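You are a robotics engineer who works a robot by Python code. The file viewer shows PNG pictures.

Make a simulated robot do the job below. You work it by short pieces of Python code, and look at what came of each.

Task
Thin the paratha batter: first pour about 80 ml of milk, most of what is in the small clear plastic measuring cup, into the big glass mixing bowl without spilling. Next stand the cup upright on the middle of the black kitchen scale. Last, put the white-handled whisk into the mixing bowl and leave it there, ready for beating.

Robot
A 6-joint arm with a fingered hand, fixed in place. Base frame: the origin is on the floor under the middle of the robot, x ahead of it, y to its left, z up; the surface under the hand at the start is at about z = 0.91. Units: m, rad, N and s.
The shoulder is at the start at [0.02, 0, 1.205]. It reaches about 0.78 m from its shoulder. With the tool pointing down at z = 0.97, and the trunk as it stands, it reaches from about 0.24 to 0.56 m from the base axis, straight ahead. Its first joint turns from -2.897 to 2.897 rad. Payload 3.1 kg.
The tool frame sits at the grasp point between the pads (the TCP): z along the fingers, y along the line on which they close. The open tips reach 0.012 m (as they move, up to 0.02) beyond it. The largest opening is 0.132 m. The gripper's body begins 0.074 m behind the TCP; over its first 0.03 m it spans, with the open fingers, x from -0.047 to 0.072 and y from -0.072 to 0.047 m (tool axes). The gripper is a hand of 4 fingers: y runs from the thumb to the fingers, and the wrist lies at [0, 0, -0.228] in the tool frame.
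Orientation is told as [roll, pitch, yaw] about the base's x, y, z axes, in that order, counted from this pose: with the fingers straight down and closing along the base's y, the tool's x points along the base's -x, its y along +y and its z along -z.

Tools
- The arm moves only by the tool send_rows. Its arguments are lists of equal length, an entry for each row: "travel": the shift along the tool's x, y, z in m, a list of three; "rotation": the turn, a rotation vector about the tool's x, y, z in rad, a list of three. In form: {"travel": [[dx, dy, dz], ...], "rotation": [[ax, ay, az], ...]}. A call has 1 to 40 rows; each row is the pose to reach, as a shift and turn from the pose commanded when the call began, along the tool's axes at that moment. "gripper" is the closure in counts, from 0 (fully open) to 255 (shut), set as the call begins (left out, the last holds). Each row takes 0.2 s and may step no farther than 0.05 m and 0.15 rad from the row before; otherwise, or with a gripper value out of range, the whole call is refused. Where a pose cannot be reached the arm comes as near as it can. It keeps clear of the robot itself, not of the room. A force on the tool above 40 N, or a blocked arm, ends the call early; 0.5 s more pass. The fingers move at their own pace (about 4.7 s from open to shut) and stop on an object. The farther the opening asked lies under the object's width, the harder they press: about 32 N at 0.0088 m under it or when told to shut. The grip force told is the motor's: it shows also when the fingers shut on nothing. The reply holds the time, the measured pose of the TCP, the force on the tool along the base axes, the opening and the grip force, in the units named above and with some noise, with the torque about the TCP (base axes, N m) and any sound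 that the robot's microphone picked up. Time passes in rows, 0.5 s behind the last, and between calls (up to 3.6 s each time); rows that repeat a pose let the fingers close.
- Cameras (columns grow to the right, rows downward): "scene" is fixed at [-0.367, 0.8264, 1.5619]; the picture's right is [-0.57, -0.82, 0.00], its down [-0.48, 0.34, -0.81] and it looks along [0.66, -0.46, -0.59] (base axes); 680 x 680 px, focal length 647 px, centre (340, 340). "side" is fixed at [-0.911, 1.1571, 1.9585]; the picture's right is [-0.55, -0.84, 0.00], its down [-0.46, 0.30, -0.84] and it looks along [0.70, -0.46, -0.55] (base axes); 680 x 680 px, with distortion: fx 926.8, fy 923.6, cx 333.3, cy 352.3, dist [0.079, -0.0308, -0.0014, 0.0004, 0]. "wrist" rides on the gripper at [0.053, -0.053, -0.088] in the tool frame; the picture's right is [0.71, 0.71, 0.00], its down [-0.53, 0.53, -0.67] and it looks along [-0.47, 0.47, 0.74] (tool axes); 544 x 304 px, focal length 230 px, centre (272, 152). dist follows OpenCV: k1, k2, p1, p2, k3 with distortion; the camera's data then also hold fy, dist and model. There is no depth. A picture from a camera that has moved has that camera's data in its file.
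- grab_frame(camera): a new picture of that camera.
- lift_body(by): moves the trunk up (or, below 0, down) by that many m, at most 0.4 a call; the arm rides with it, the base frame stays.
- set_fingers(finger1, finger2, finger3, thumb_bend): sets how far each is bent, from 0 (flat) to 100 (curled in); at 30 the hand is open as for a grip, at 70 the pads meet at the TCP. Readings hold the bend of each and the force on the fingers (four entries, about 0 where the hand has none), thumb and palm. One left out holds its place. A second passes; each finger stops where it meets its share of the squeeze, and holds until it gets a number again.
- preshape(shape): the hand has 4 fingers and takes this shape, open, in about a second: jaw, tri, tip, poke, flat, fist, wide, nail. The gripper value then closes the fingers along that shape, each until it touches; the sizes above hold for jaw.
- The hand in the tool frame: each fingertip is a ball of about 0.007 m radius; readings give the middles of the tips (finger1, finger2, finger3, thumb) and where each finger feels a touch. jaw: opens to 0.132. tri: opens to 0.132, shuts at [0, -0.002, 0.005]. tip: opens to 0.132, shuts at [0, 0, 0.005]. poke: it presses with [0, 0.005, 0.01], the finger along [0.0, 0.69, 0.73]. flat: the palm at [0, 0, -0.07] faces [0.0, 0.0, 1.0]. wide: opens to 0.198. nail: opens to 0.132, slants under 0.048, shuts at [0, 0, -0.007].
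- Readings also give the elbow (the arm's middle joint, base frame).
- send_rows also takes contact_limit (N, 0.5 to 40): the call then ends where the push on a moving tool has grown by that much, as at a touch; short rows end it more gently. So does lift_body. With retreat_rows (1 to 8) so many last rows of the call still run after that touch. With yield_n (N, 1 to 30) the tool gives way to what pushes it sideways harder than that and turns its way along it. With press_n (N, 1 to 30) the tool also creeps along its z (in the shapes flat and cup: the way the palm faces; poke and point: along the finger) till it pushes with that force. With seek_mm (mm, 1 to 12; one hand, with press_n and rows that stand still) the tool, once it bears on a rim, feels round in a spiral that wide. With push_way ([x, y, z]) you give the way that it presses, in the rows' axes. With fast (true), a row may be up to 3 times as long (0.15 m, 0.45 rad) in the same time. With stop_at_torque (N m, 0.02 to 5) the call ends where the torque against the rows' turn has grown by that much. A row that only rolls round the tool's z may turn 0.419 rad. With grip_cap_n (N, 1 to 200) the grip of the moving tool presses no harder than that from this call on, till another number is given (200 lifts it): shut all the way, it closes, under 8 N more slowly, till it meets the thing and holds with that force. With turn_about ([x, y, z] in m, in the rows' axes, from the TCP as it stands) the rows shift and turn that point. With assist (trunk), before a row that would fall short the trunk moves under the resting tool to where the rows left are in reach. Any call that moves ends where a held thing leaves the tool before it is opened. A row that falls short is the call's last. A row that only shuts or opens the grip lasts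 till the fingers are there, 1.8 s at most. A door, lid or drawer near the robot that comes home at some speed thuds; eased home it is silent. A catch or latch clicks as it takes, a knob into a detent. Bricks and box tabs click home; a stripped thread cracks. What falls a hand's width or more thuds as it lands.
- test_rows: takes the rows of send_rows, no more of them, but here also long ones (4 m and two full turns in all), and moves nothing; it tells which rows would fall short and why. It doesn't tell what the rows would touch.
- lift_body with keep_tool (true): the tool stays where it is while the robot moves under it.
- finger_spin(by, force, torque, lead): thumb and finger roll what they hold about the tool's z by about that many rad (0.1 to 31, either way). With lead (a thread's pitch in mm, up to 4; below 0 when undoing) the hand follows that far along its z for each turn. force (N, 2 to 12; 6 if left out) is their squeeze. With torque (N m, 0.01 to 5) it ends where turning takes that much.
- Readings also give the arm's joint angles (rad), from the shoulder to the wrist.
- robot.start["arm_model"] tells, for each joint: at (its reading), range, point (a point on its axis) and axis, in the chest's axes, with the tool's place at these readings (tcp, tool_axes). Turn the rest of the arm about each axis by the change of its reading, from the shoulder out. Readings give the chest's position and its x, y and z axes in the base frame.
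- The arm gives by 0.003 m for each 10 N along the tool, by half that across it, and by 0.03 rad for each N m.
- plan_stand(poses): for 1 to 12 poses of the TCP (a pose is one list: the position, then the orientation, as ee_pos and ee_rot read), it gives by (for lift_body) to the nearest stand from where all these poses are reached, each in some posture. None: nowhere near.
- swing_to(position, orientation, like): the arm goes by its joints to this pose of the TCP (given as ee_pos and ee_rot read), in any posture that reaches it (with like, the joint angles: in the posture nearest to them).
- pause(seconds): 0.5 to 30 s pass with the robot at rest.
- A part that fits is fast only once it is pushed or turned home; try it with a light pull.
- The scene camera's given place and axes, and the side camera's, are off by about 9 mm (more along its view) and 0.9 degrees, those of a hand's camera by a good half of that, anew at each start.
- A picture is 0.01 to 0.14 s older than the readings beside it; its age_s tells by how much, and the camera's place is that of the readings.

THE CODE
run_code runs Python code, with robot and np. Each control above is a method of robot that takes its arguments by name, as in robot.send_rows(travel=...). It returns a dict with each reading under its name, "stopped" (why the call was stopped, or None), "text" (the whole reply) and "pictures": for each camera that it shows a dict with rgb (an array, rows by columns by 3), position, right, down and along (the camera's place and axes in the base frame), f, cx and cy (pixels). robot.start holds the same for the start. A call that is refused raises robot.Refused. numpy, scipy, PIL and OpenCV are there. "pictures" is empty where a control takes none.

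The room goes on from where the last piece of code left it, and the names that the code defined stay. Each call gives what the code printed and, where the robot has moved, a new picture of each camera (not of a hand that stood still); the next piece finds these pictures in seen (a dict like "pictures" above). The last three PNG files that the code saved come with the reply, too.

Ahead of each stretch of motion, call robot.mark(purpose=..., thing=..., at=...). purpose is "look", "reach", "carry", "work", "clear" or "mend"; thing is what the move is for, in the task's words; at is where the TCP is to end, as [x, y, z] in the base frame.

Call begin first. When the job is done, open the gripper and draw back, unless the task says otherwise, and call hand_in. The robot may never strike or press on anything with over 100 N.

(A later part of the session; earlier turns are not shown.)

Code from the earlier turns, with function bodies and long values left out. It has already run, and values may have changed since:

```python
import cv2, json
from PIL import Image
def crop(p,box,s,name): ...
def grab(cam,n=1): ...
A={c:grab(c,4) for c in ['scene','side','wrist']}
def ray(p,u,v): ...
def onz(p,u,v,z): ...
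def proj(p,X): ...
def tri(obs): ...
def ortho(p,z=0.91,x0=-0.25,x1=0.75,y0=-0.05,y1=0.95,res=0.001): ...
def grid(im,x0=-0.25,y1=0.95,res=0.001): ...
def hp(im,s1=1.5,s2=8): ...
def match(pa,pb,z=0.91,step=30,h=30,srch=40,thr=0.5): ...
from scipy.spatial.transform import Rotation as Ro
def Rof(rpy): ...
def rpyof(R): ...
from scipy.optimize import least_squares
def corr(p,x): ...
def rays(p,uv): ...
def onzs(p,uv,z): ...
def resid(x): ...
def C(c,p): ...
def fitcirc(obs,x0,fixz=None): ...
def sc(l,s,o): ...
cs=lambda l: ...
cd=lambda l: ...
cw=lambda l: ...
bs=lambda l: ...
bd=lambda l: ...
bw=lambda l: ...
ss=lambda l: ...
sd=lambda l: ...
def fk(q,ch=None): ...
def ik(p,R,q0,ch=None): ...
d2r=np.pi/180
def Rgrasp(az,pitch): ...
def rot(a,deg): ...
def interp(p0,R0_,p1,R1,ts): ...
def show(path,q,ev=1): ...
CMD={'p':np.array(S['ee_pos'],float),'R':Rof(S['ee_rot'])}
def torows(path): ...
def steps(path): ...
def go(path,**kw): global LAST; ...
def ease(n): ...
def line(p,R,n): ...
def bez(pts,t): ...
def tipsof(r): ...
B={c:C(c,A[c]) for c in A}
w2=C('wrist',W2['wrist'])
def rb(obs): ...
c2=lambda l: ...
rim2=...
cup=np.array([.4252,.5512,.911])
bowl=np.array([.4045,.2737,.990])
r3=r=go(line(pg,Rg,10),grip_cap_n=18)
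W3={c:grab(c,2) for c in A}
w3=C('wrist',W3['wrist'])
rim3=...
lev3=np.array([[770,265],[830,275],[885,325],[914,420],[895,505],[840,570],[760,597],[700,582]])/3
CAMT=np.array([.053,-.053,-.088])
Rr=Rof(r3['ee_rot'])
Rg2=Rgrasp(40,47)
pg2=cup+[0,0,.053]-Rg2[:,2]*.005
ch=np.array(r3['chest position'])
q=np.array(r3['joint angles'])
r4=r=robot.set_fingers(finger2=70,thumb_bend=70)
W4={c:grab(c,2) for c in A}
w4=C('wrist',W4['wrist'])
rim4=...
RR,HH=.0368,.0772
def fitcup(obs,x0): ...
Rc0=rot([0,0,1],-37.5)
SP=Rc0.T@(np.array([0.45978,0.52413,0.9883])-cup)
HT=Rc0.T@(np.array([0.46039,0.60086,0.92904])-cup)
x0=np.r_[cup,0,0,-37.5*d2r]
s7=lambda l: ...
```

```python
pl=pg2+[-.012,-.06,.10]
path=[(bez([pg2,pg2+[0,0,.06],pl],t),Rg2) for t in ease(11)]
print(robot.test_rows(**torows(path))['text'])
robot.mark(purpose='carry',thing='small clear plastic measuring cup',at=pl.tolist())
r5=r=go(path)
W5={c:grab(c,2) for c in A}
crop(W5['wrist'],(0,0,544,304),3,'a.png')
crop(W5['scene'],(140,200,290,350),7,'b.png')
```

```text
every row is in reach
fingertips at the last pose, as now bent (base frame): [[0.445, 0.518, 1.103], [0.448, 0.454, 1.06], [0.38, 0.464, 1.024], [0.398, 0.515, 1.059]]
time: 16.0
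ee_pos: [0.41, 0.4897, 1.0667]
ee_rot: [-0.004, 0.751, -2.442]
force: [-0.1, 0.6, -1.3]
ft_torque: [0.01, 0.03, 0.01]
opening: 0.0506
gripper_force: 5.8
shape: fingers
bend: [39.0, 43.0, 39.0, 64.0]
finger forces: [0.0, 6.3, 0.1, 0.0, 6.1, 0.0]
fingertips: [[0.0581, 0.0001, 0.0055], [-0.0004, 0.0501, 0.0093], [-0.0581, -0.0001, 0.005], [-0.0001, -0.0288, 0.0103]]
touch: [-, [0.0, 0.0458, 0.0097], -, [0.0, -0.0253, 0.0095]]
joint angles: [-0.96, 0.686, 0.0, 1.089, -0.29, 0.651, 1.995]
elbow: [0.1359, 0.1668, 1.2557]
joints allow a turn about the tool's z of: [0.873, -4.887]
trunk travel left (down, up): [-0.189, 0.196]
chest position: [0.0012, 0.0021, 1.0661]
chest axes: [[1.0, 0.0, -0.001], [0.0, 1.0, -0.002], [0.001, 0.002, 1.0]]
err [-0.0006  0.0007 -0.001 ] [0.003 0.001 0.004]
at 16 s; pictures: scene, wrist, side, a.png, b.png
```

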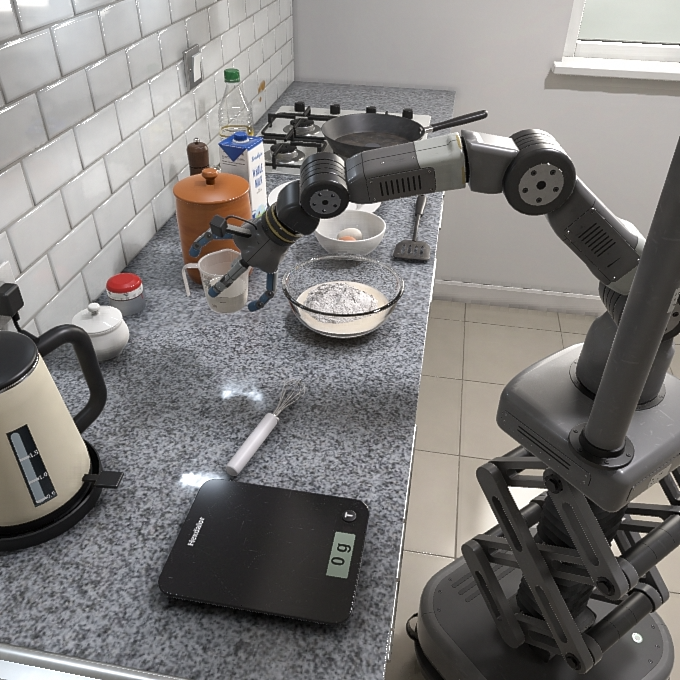

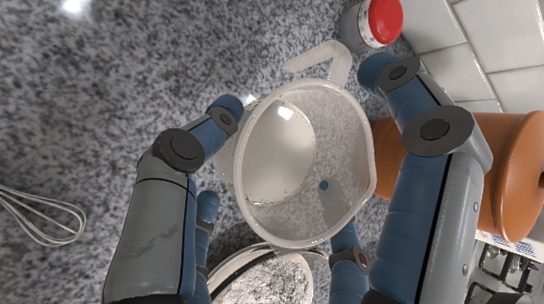

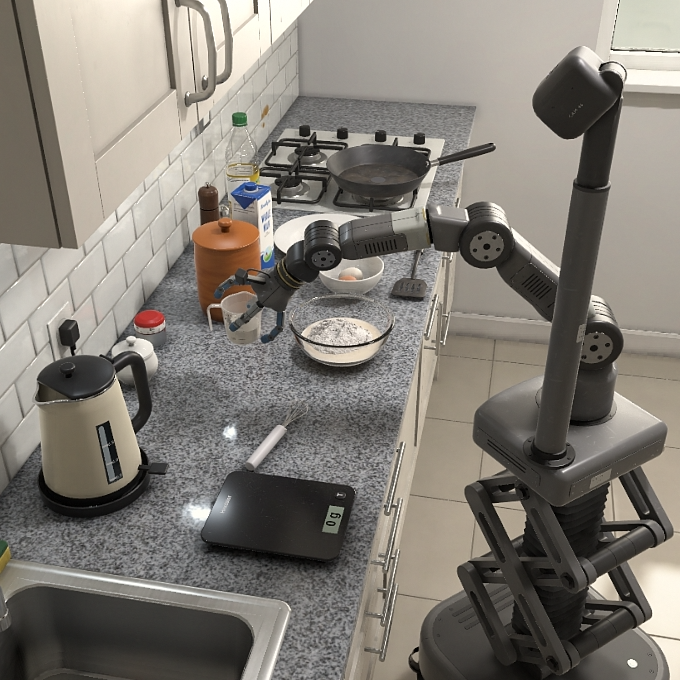

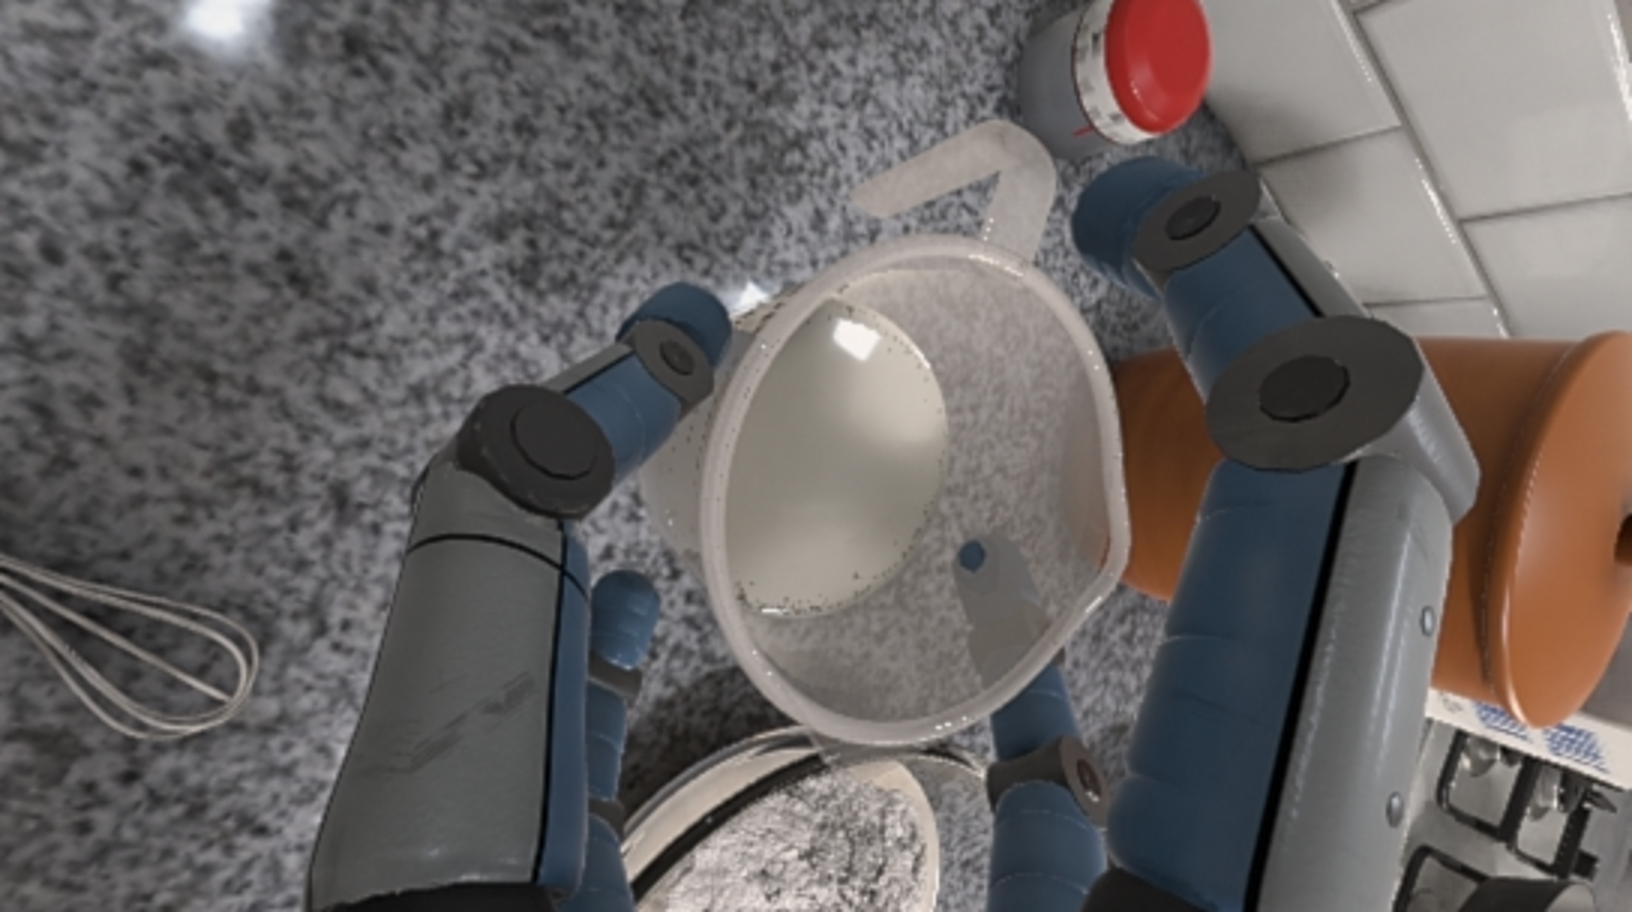

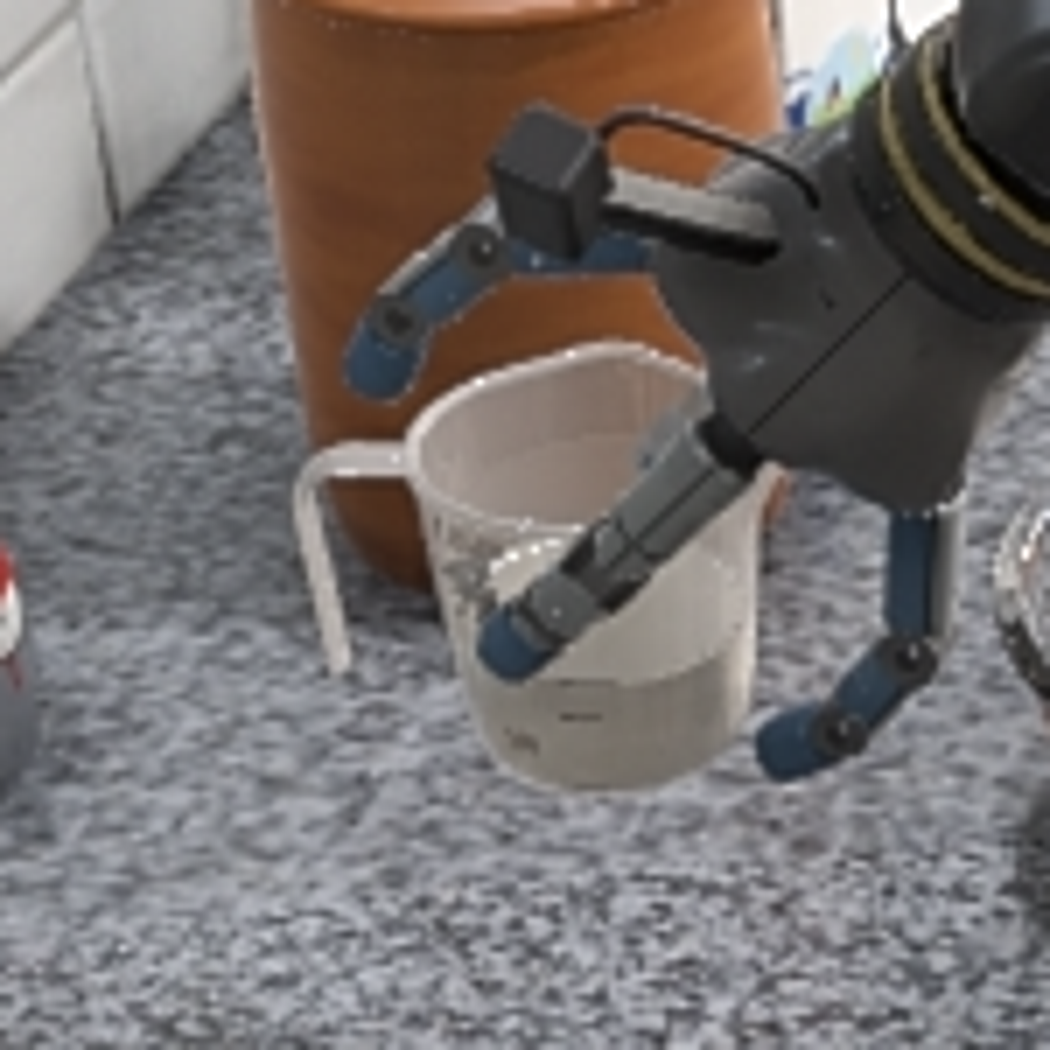

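```python
g=np.arange(-.045,.045,.0005)+.00025
GX,GY,GZ=np.meshgrid(g,g,np.arange(.002,.077,.0005)+.00025,indexing='ij')
def rin(z): return .0297+(z-.002)*(.0357-.0297)/.075
ins=GX**2+GY**2<rin(GZ)**2;VP=np.c_[GX[ins],GY[ins],GZ[ins]];dv=.0005**3*1e6
print('total',len(VP)*dv,'now',(VP[:,2]<.0357).sum()*dv)
def keep(th,rl=.0357):
    n=np.array([-np.sin(th*d2r),0,np.cos(th*d2r)]);return (VP@n<np.array([rl,0,.077])@n).sum()*dv
for th in [35,40,45,50,55,60,63,66,68,70,72,74,76]: print(th,round(keep(th),1),round(keep(th,.0425),1))
# cup in the tool frame
Rcup=rot([0,0,1],-35.6);pcup=np.array([.4320,.5437,.911])
TCp=Rg2.T@(pcup-(pg2+[0,0,-.001]));TCR=Rg2.T@Rcup
def toolfor(pc,Rc): R=Rc@TCR.T;return pc-R@TCp,R
LIP=np.array([.043,0,.077]);AZ=-40.
sd_=np.array([np.cos(AZ*d2r),np.sin(AZ*d2r),0])
def pour(th,L=None,az=AZ):
    Rc=rot([0,0,1],az)@rot([0,1,0],th)
    if L is None: L=bowl+sd_*.014+[0,0,np.interp(th,[0,35,48,65,90],[.1,.066,.046,.028,.025])]
    return toolfor(L-Rc@LIP,Rc)
L0=CMD['p']+CMD['R']@(TCp+TCR@LIP);L1=bowl+sd_*.014+[0,0,.066]
ts=ease(18)
carry=[pour(35*t**2.5,L0+(L1-L0)*np.array([t,t,t**3]),-35.6+(AZ+35.6)*t) for t in ts]
print(steps(carry));q=np.array(r5['joint angles'])
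a=np.linspace(0,2*np.pi,36);ring=np.c_[.031*np.cos(a),.031*np.sin(a),0*a]
hand=np.array([[.058,0,.005],[-.058,0,.005],[0,.05,.01],[0,.058,-.035],[-.06,0,-.035],[.06,0,-.035]]+[[.045*np.cos(b),.045*np.sin(b),z] for b in a for z in (-.08,-.15,-.23)])
for p,R in carry[1::2]+[pour(t) for t in (42,48,55,65,75)]:
    q,e=ik(p,R,q,ch);bt=p+(TCp+ring@TCR.T)@R.T
    print(p.round(3),q.round(2),round(e,4),'cup low',bt[:,2].min().round(3),'r max',np.linalg.norm(bt[:,:2]-bowl[:2],axis=1).max().round(3),'hand low',((p+hand@R.T)[:,2].min()-.009).round(3))
print(robot.test_rows(**torows(carry+[pour(t) for t in (42,48,55,62,69,75)]))['text'])
```

```text
total 252.667 now 101.4725
35 160.4 143.6
40 143.9 124.1
45 125.2 103.3
50 104.2 78.9
55 82.1 57.1
60 62.0 38.5
63 51.0 28.9
66 40.9 20.5
68 34.6 15.5
70 28.8 11.2
72 23.3 7.5
74 18.3 4.4
76 13.7 2.1
(np.float64(0.016570858675712553), 0.07614976775073715)
[0.409 0.483 1.068] [-0.96  0.67  0.    1.12 -0.3   0.64  2.01] 0.0 cup low 1.012 r max 0.236 hand low 1.015
[0.406 0.467 1.068] [-0.94  0.61  0.    1.23 -0.31  0.59  2.02] 0.0 cup low 1.012 r max 0.219 hand low 1.016
[0.401 0.442 1.068] [-0.92  0.51  0.    1.38 -0.29  0.53  2.01] 0.0 cup low 1.012 r max 0.194 hand low 1.016
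[0.394 0.411 1.069] [-0.87  0.41  0.    1.54 -0.19  0.47  1.94] 0.0 cup low 1.011 r max 0.165 hand low 1.018
[0.387 0.379 1.07 ] [-0.79  0.31  0.    1.68  0.06  0.43  1.72] 0.0 cup low 1.008 r max 0.137 hand low 1.02
[0.38  0.348 1.07 ] [-0.68  0.23  0.    1.79  0.43  0.46  1.4 ] 0.0 cup low 1.005 r max 0.115 hand low 1.023
[0.375 0.323 1.07 ] [-0.57  0.19  0.    1.85  0.74  0.56  1.14] 0.0 cup low 1.002 r max 0.1 hand low 1.027
[0.372 0.306 1.07 ] [-0.47  0.18  0.    1.89  0.91  0.66  1.01] 0.0 cup low 1.0 r max 0.093 hand low 1.028
[0.371 0.3   1.069] [-0.44  0.18  0.    1.9   0.96  0.71  0.98] 0.0 cup low 1.0 r max 0.091 hand low 1.026
[0.373 0.299 1.065] [-0.39  0.23  0.    1.88  1.07  0.8   0.92] 0.0 cup low 0.996 r max 0.092 hand low 1.017
[0.375 0.297 1.062] [-0.34  0.28  0.    1.87  1.14  0.89  0.89] 0.0 cup low 0.993 r max 0.093 hand low 1.011
[0.377 0.295 1.06 ] [-0.29  0.34  0.    1.84  1.2   0.99  0.88] 0.0 cup low 0.994 r max 0.091 hand low 1.006
[0.382 0.291 1.058] [-0.24  0.43  0.    1.8   1.28  1.13  0.88] 0.0 cup low 0.996 r max 0.087 hand low 1.0
[0.388 0.286 1.063] [-0.19  0.51  0.    1.75  1.34  1.27  0.93] 0.0 cup low 1.008 r max 0.08 hand low 1.004
every row is in reach
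fingertips at the last pose, as now bent (base frame): [[0.445, 0.296, 1.06], [0.389, 0.278, 1.012], [0.33, 0.285, 1.06], [0.386, 0.306, 1.085]]
at 16 s; pictures: scene, wrist, side
```

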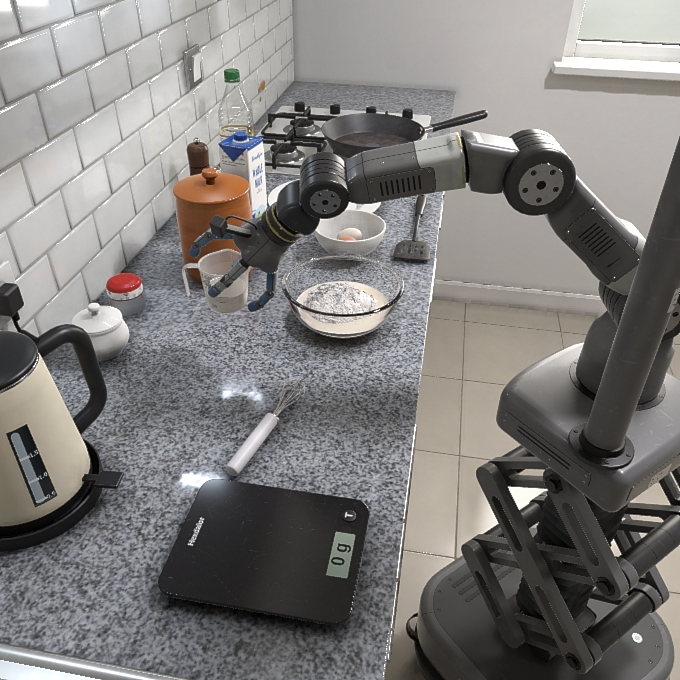

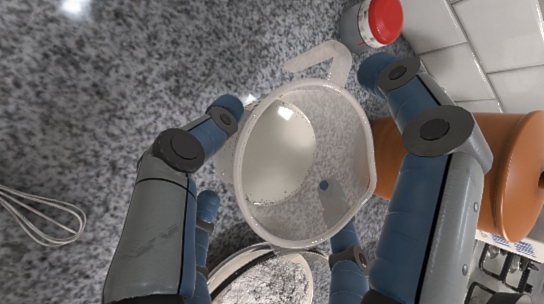

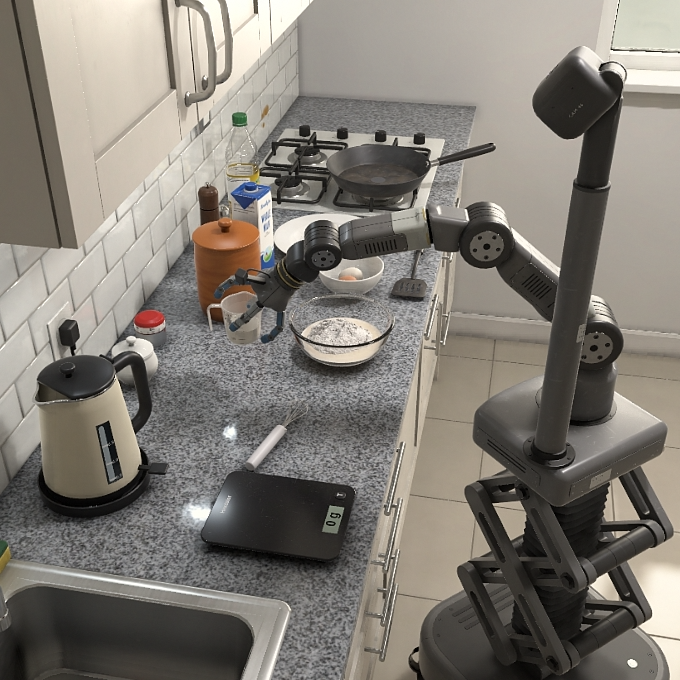

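```python
robot.mark(purpose='carry',thing='small clear plastic measuring cup',at=carry[-1][0].tolist())
r6=r=go(carry+[carry[-1]]*5)
W6={c:grab(c,2) for c in A}
crop(W6['wrist'],(0,0,544,304),3,'a.png')
crop(W6['scene'],(260,170,430,345),6,'b.png')
crop(W6['side'],(265,215,420,375),6.5,'c.png')
```

```text
time: 20.7
ee_pos: [0.3722, 0.3003, 1.0686]
ee_rot: [-0.675, 0.469, -2.919]
force: [0.5, 0.2, -0.9]
mean force: [0.19, -0.01, -1.42]
ft_torque: [0.0, -0.05, 0.01]
opening: 0.0506
gripper_force: 6.2
shape: fingers
bend: [39.0, 43.0, 39.0, 64.0]
finger forces: [0.0, 6.8, 0.0, 0.1, 6.0, 0.0]
fingertips: [[0.0581, 0.0001, 0.0055], [-0.0004, 0.0501, 0.0093], [-0.0581, -0.0001, 0.005], [-0.0001, -0.0288, 0.0103]]
touch: [-, [0.0005, 0.0463, 0.0092], -, [0.0002, -0.0248, 0.0092]]
joint angles: [-0.438, 0.18, 0.0, 1.894, 0.955, 0.714, 0.979]
elbow: [0.094, 0.0343, 1.3304]
joints allow a turn about the tool's z of: [1.92, -3.84]
trunk travel left (down, up): [-0.189, 0.196]
chest position: [0.0013, 0.0009, 1.0648]
chest axes: [[1.0, 0.0, -0.0009], [0.0, 1.0, -0.0012], [0.0009, 0.0012, 1.0]]
err [ 0.0008  0.0003 -0.0007] [0.001 0.003 0.002]
at 21 s; pictures: scene, wrist, side, a.png, b.png, c.png
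```

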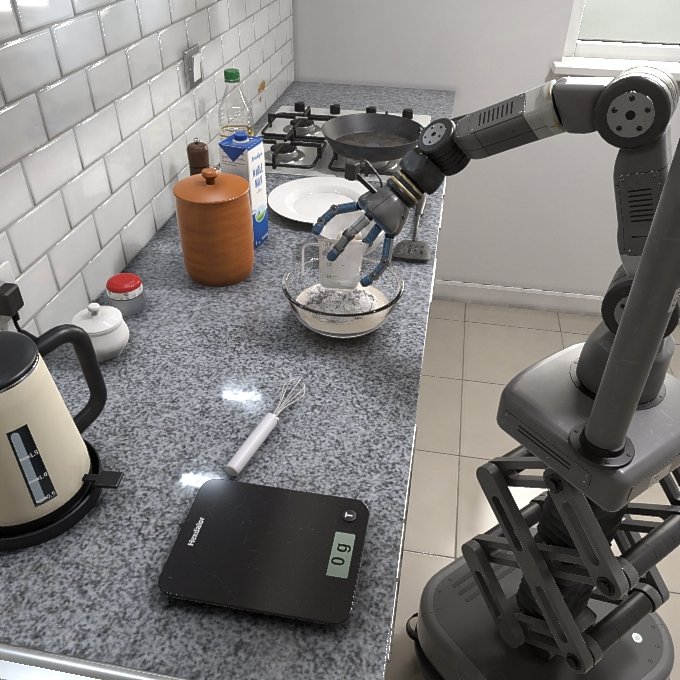

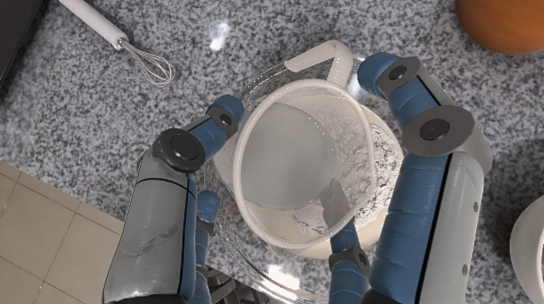

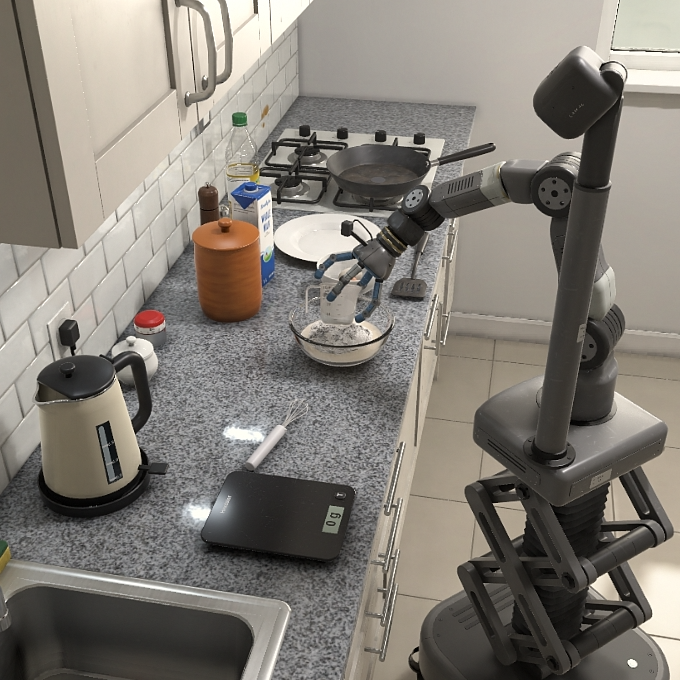

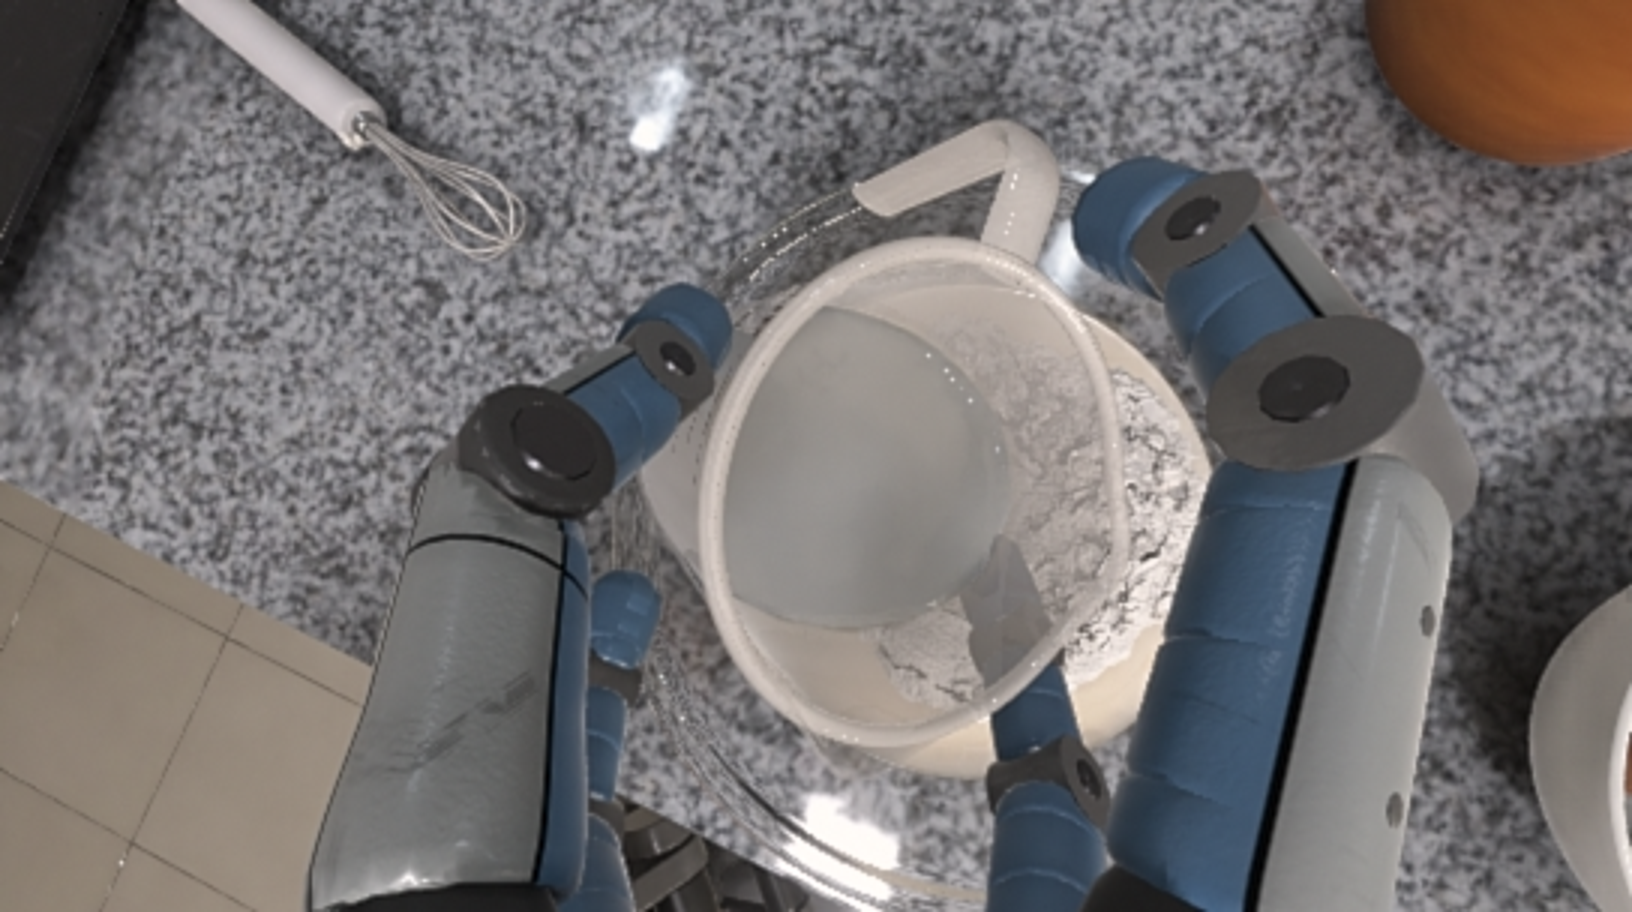

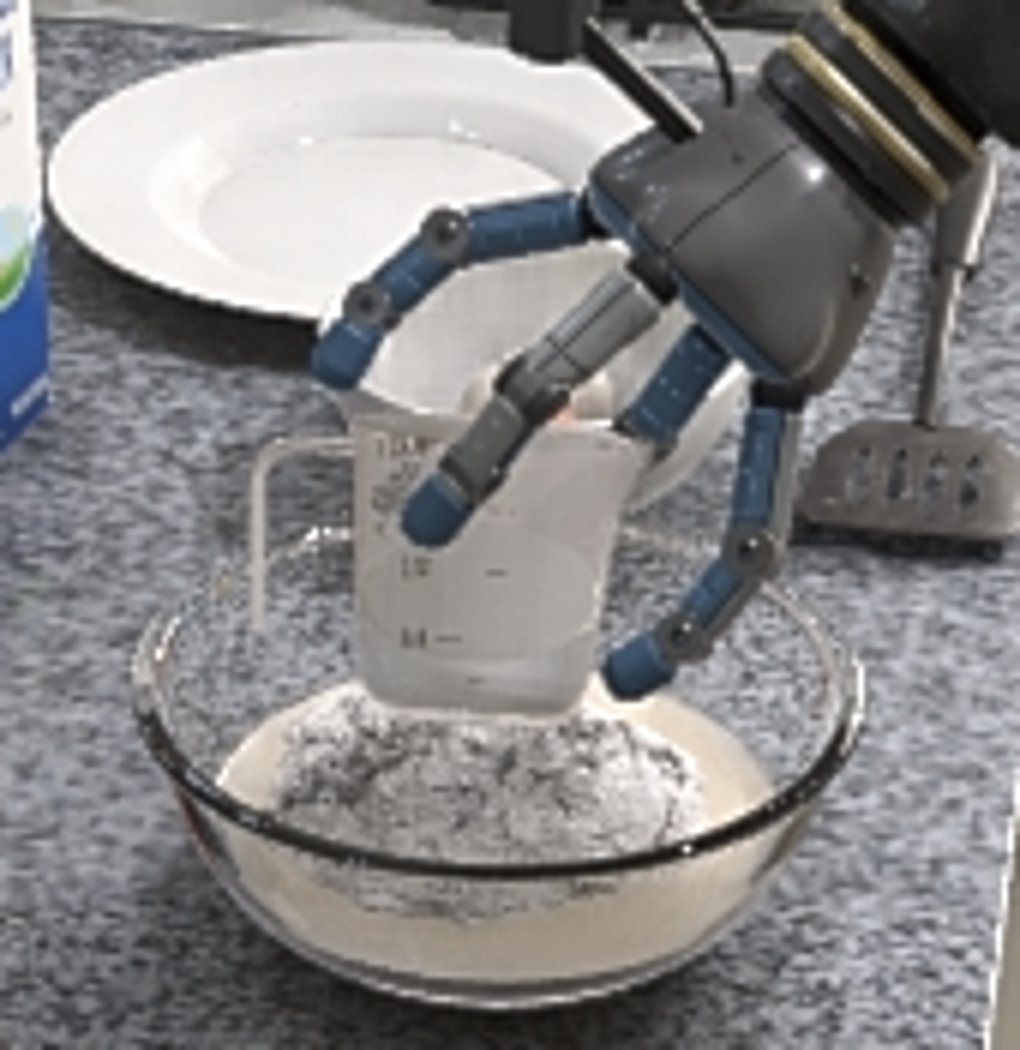

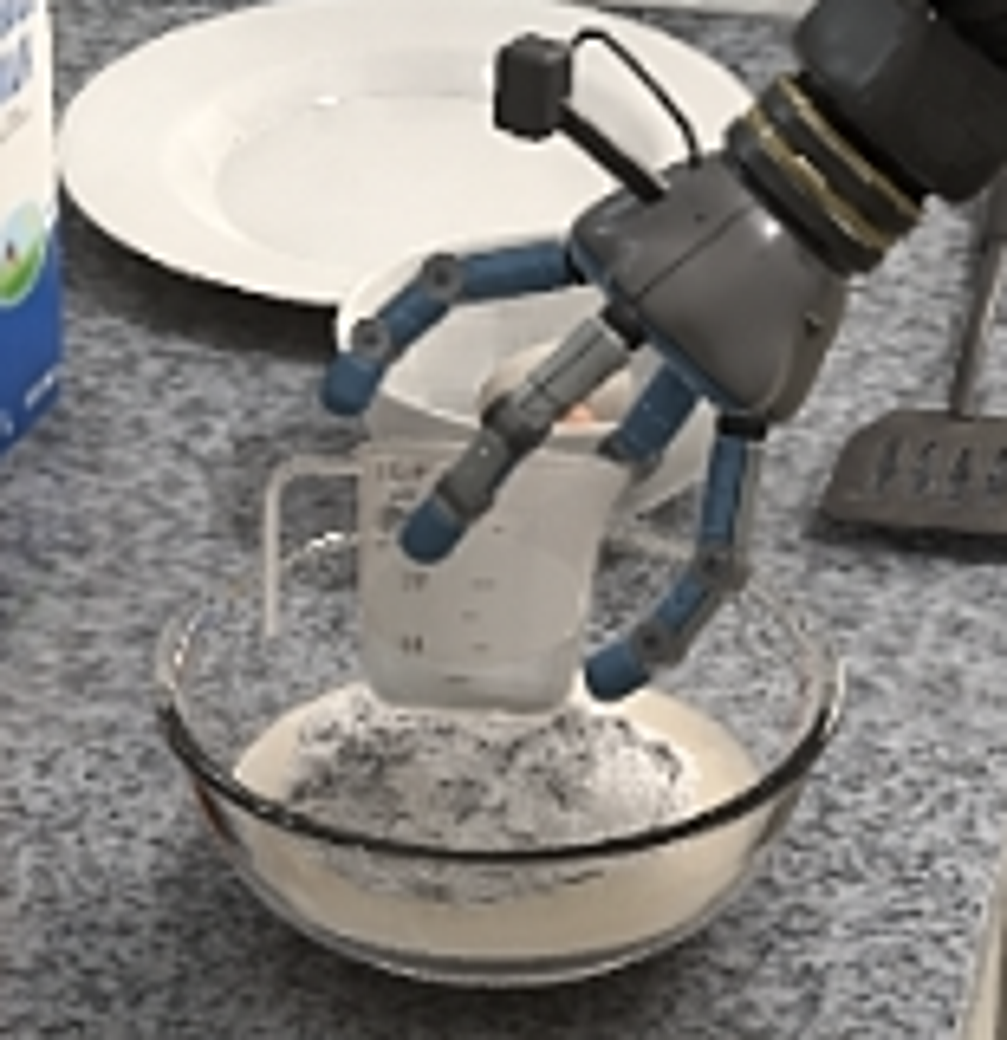

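```python
def tiltpath(a,b,n,ramp=3):
    w=np.minimum(np.minimum(np.arange(1,n+1),np.arange(n,0,-1)),ramp).astype(float);t=np.cumsum(w)/w.sum()
    return [pour(a+(b-a)*x) for x in t]
path=tiltpath(35,63,22)
robot.mark(purpose='work',thing='pour milk from the measuring cup into the big glass mixing bowl',at=path[-1][0].tolist())
r7=r=go(path+[path[-1]]*2)
W7={c:grab(c,1) for c in A}
crop(W7['wrist'],(180,20,430,290),4,'a.png')
crop(W7['scene'],(260,170,430,345),6,'b.png')
crop(W7['side'],(265,215,420,375),6.5,'c.png')
```

```text
time: 26.0
ee_pos: [0.3826, 0.2918, 1.0575]
ee_rot: [-1.065, 0.15, -3.04]
force: [0.4, -0.4, -1.0]
mean force: [0.13, 0.1, -0.39]
ft_torque: [-0.01, -0.03, -0.02]
opening: 0.0506
gripper_force: 6.5
shape: fingers
bend: [39.0, 43.0, 39.0, 64.0]
finger forces: [0.1, 6.8, 0.0, 0.0, 5.9, 0.0]
fingertips: [[0.0581, 0.0001, 0.0055], [-0.0004, 0.0501, 0.0093], [-0.0581, -0.0001, 0.005], [-0.0001, -0.0288, 0.0103]]
touch: [-, [0.0004, 0.0457, 0.0105], -, [-0.0002, -0.0254, 0.0087]]
joint angles: [-0.243, 0.405, 0.0, 1.813, 1.272, 1.11, 0.878]
elbow: [0.1546, 0.0329, 1.3081]
joints allow a turn about the tool's z of: [2.094, -3.84]
trunk travel left (down, up): [-0.189, 0.196]
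chest position: [0.0015, 0.0008, 1.0648]
chest axes: [[1.0, 0.0, -0.0011], [0.0, 1.0, -0.0012], [0.0011, 0.0012, 1.0]]
err [ 0.0014  0.0001 -0.0008] [ 0.005 -0.001  0.002]
at 26 s; pictures: scene, wrist, side, a.png, b.png, c.png
```

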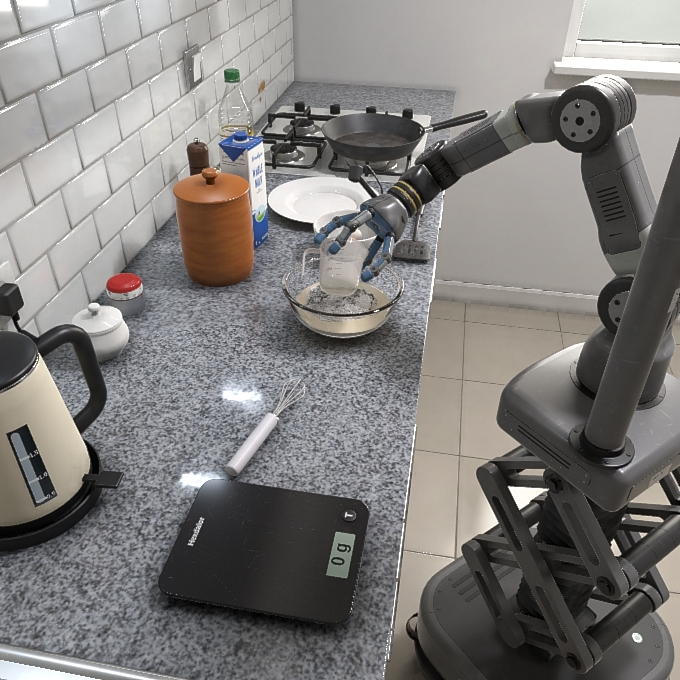

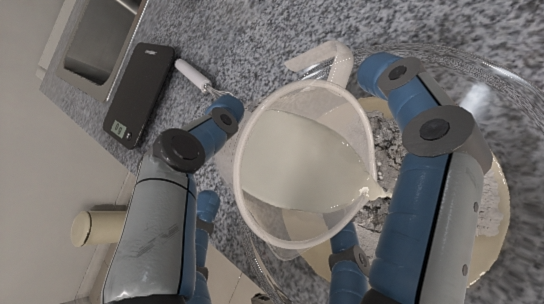

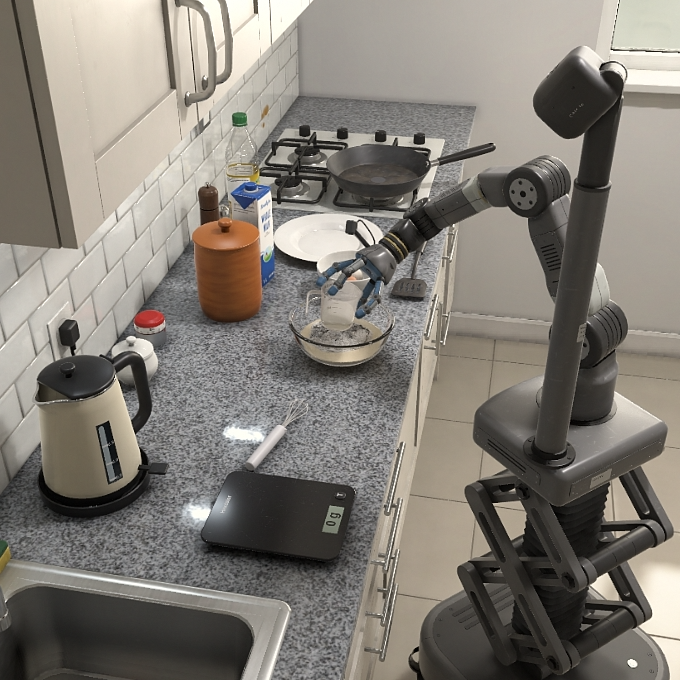

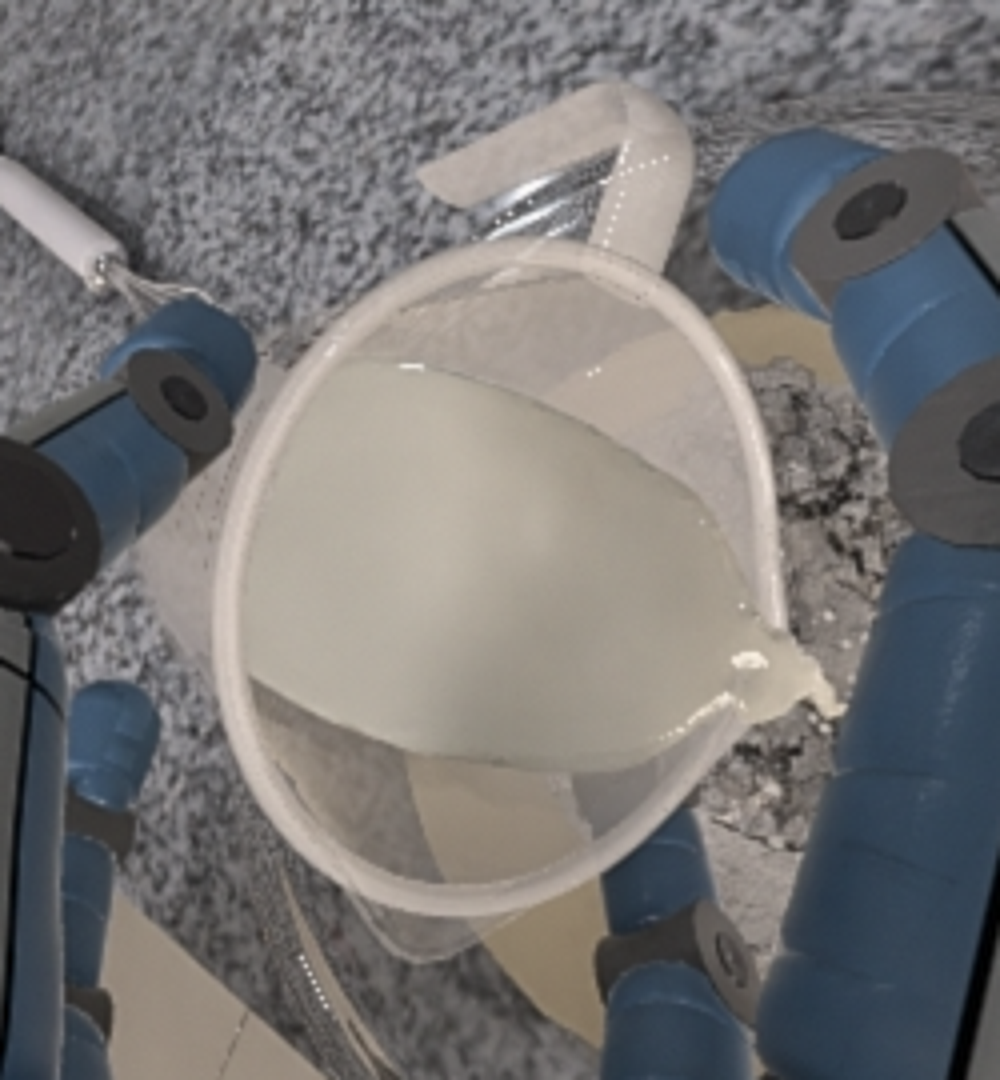

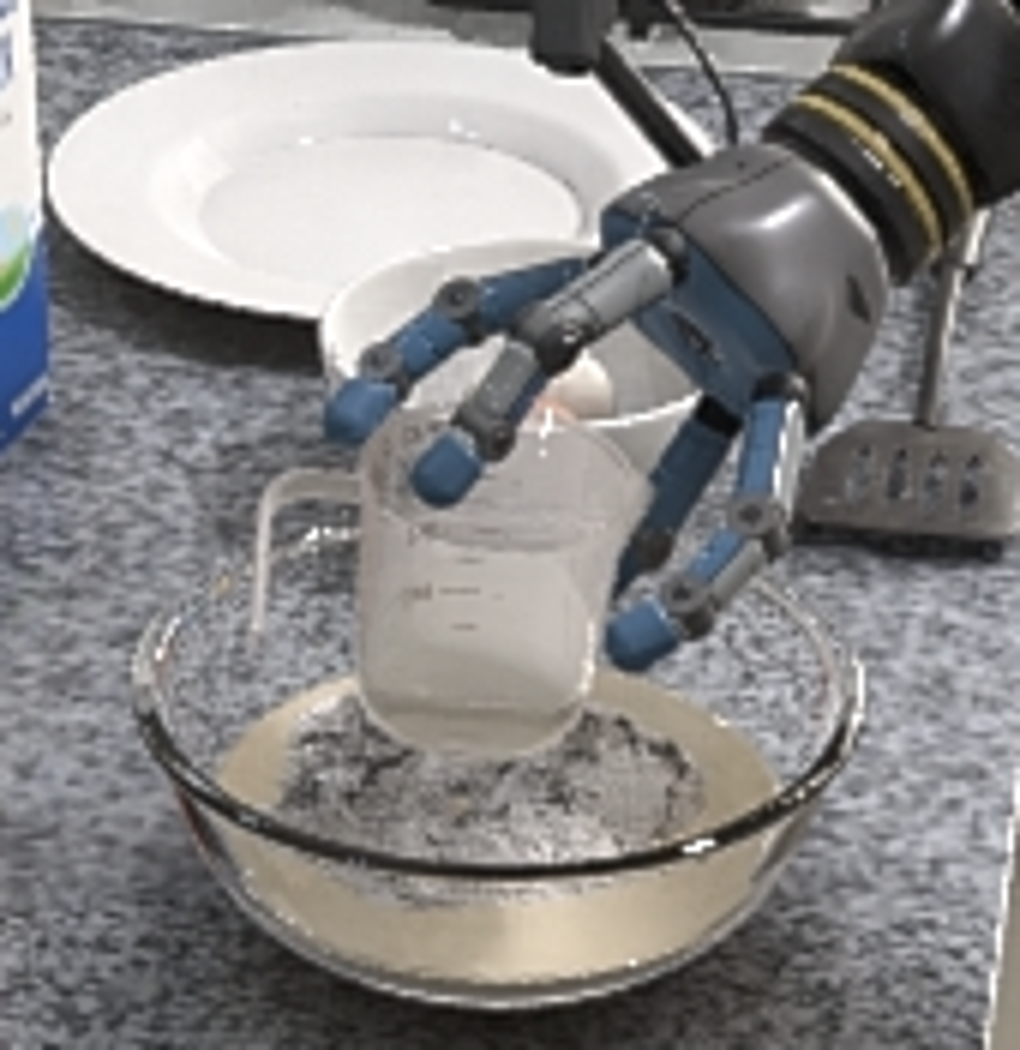

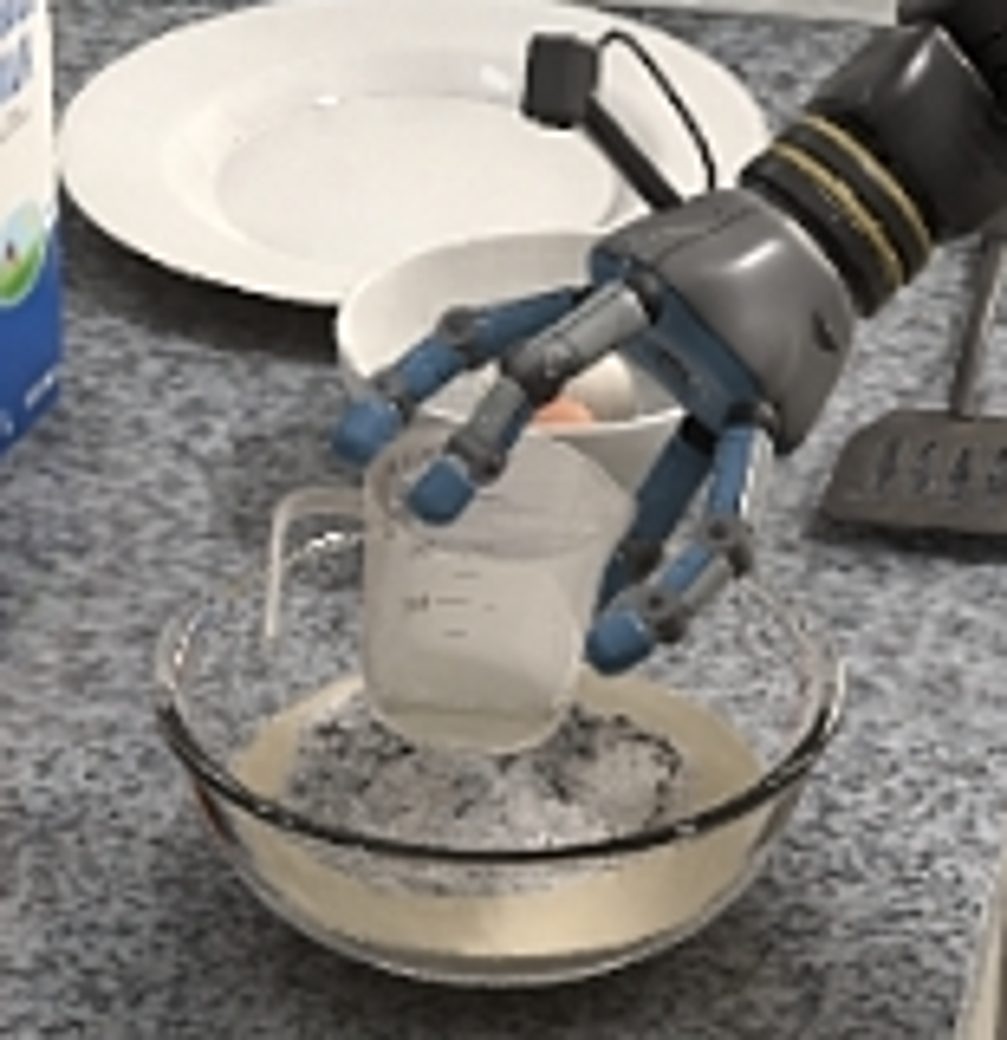

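```python
print(robot.grab_frame(camera='wrist')['text'])
W8={c:grab(c,2) for c in A}
def wristfix(p):
    return C('wrist',p)
def cupnow(w,rimuv,sp,ht,r):
    R=Rof(r['ee_rot']);x0=np.r_[np.array(r['ee_pos'])+R@TCp,Ro.from_matrix(R@TCR).as_rotvec()]
    return fitcup([(w,rimuv,[(SP,sp),(HT,ht)])],x0)
def outline(pc,Rc,V):
    n=Rc[2];h=np.sort(VP@n)[int(V/dv)]
    a=np.linspace(0,2*np.pi,240);k=(.0357-.0297)/.075;c=n[0]*np.cos(a)+n[1]*np.sin(a)
    z=(h-c*(.0297-.002*k))/(n[2]+k*c);ok=(z>.002)&(z<.077)
    P_=np.c_[rin(z)*np.cos(a),rin(z)*np.sin(a),z]
    low=np.where(z<=.002)[0];E=[]
    if len(low): E=[P_[low[0]-1]+(P_[(low[-1]+1)%240]-P_[low[0]-1])*t for t in np.linspace(0,1,40)]
    return pc+np.array(list(P_[ok])+E)@Rc.T
def overlay(p,box,s,name,curves):
    im=np.array(Image.fromarray(p['rgb']).crop(box).resize((int((box[2]-box[0])*s),int((box[3]-box[1])*s)),Image.BICUBIC))
    for X,col in curves:
        for u in (proj(p,X)-box[:2])*s: cv2.circle(im,(int(u[0]),int(u[1])),1,col,-1)
    Image.fromarray(im).save(name)
c4=lambda l:sc(l,4,[180,20])
rim7=c4([[530,248],[430,272],[335,345],[272,450],[232,570],[228,680],[270,790],[360,875],[450,900],[610,265],[690,325],[745,410]])
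w8=C('wrist',W8['wrist'])
pc,Rc,e=cupnow(w8,rim7,c4([772,665]),c4([435,192]),r7);print(pc,Ro.from_matrix(Rc).as_euler('xyz',degrees=True),e)
Rr=Rof(r7['ee_rot']);pcn,Rcn=np.array(r7['ee_pos'])+Rr@TCp,Rr@TCR;print(pcn,Ro.from_matrix(Rcn).as_euler('xyz',degrees=True))
cv=[(outline(pcn,Rcn,V),c) for V,c in [(25,(255,0,0)),(40,(0,160,0)),(55,(0,0,255))]]
overlay(w8,(210,60,410,260),5,'a.png',cv)
overlay(C('scene',W8['scene']),(305,235,375,305),14,'b.png',cv)
crop(w8,(180,20,430,290),4,'c.png')
```

```text
taken
[0.34856044 0.32171896 1.02024338] [  1.00380102  61.64037019 -39.43455719] 3.0714327443240848
[0.34908456 0.32152693 1.02275139] [  0.57139779  63.10839092 -39.37401624]
at 31 s; pictures: a.png, b.png, c.png
```

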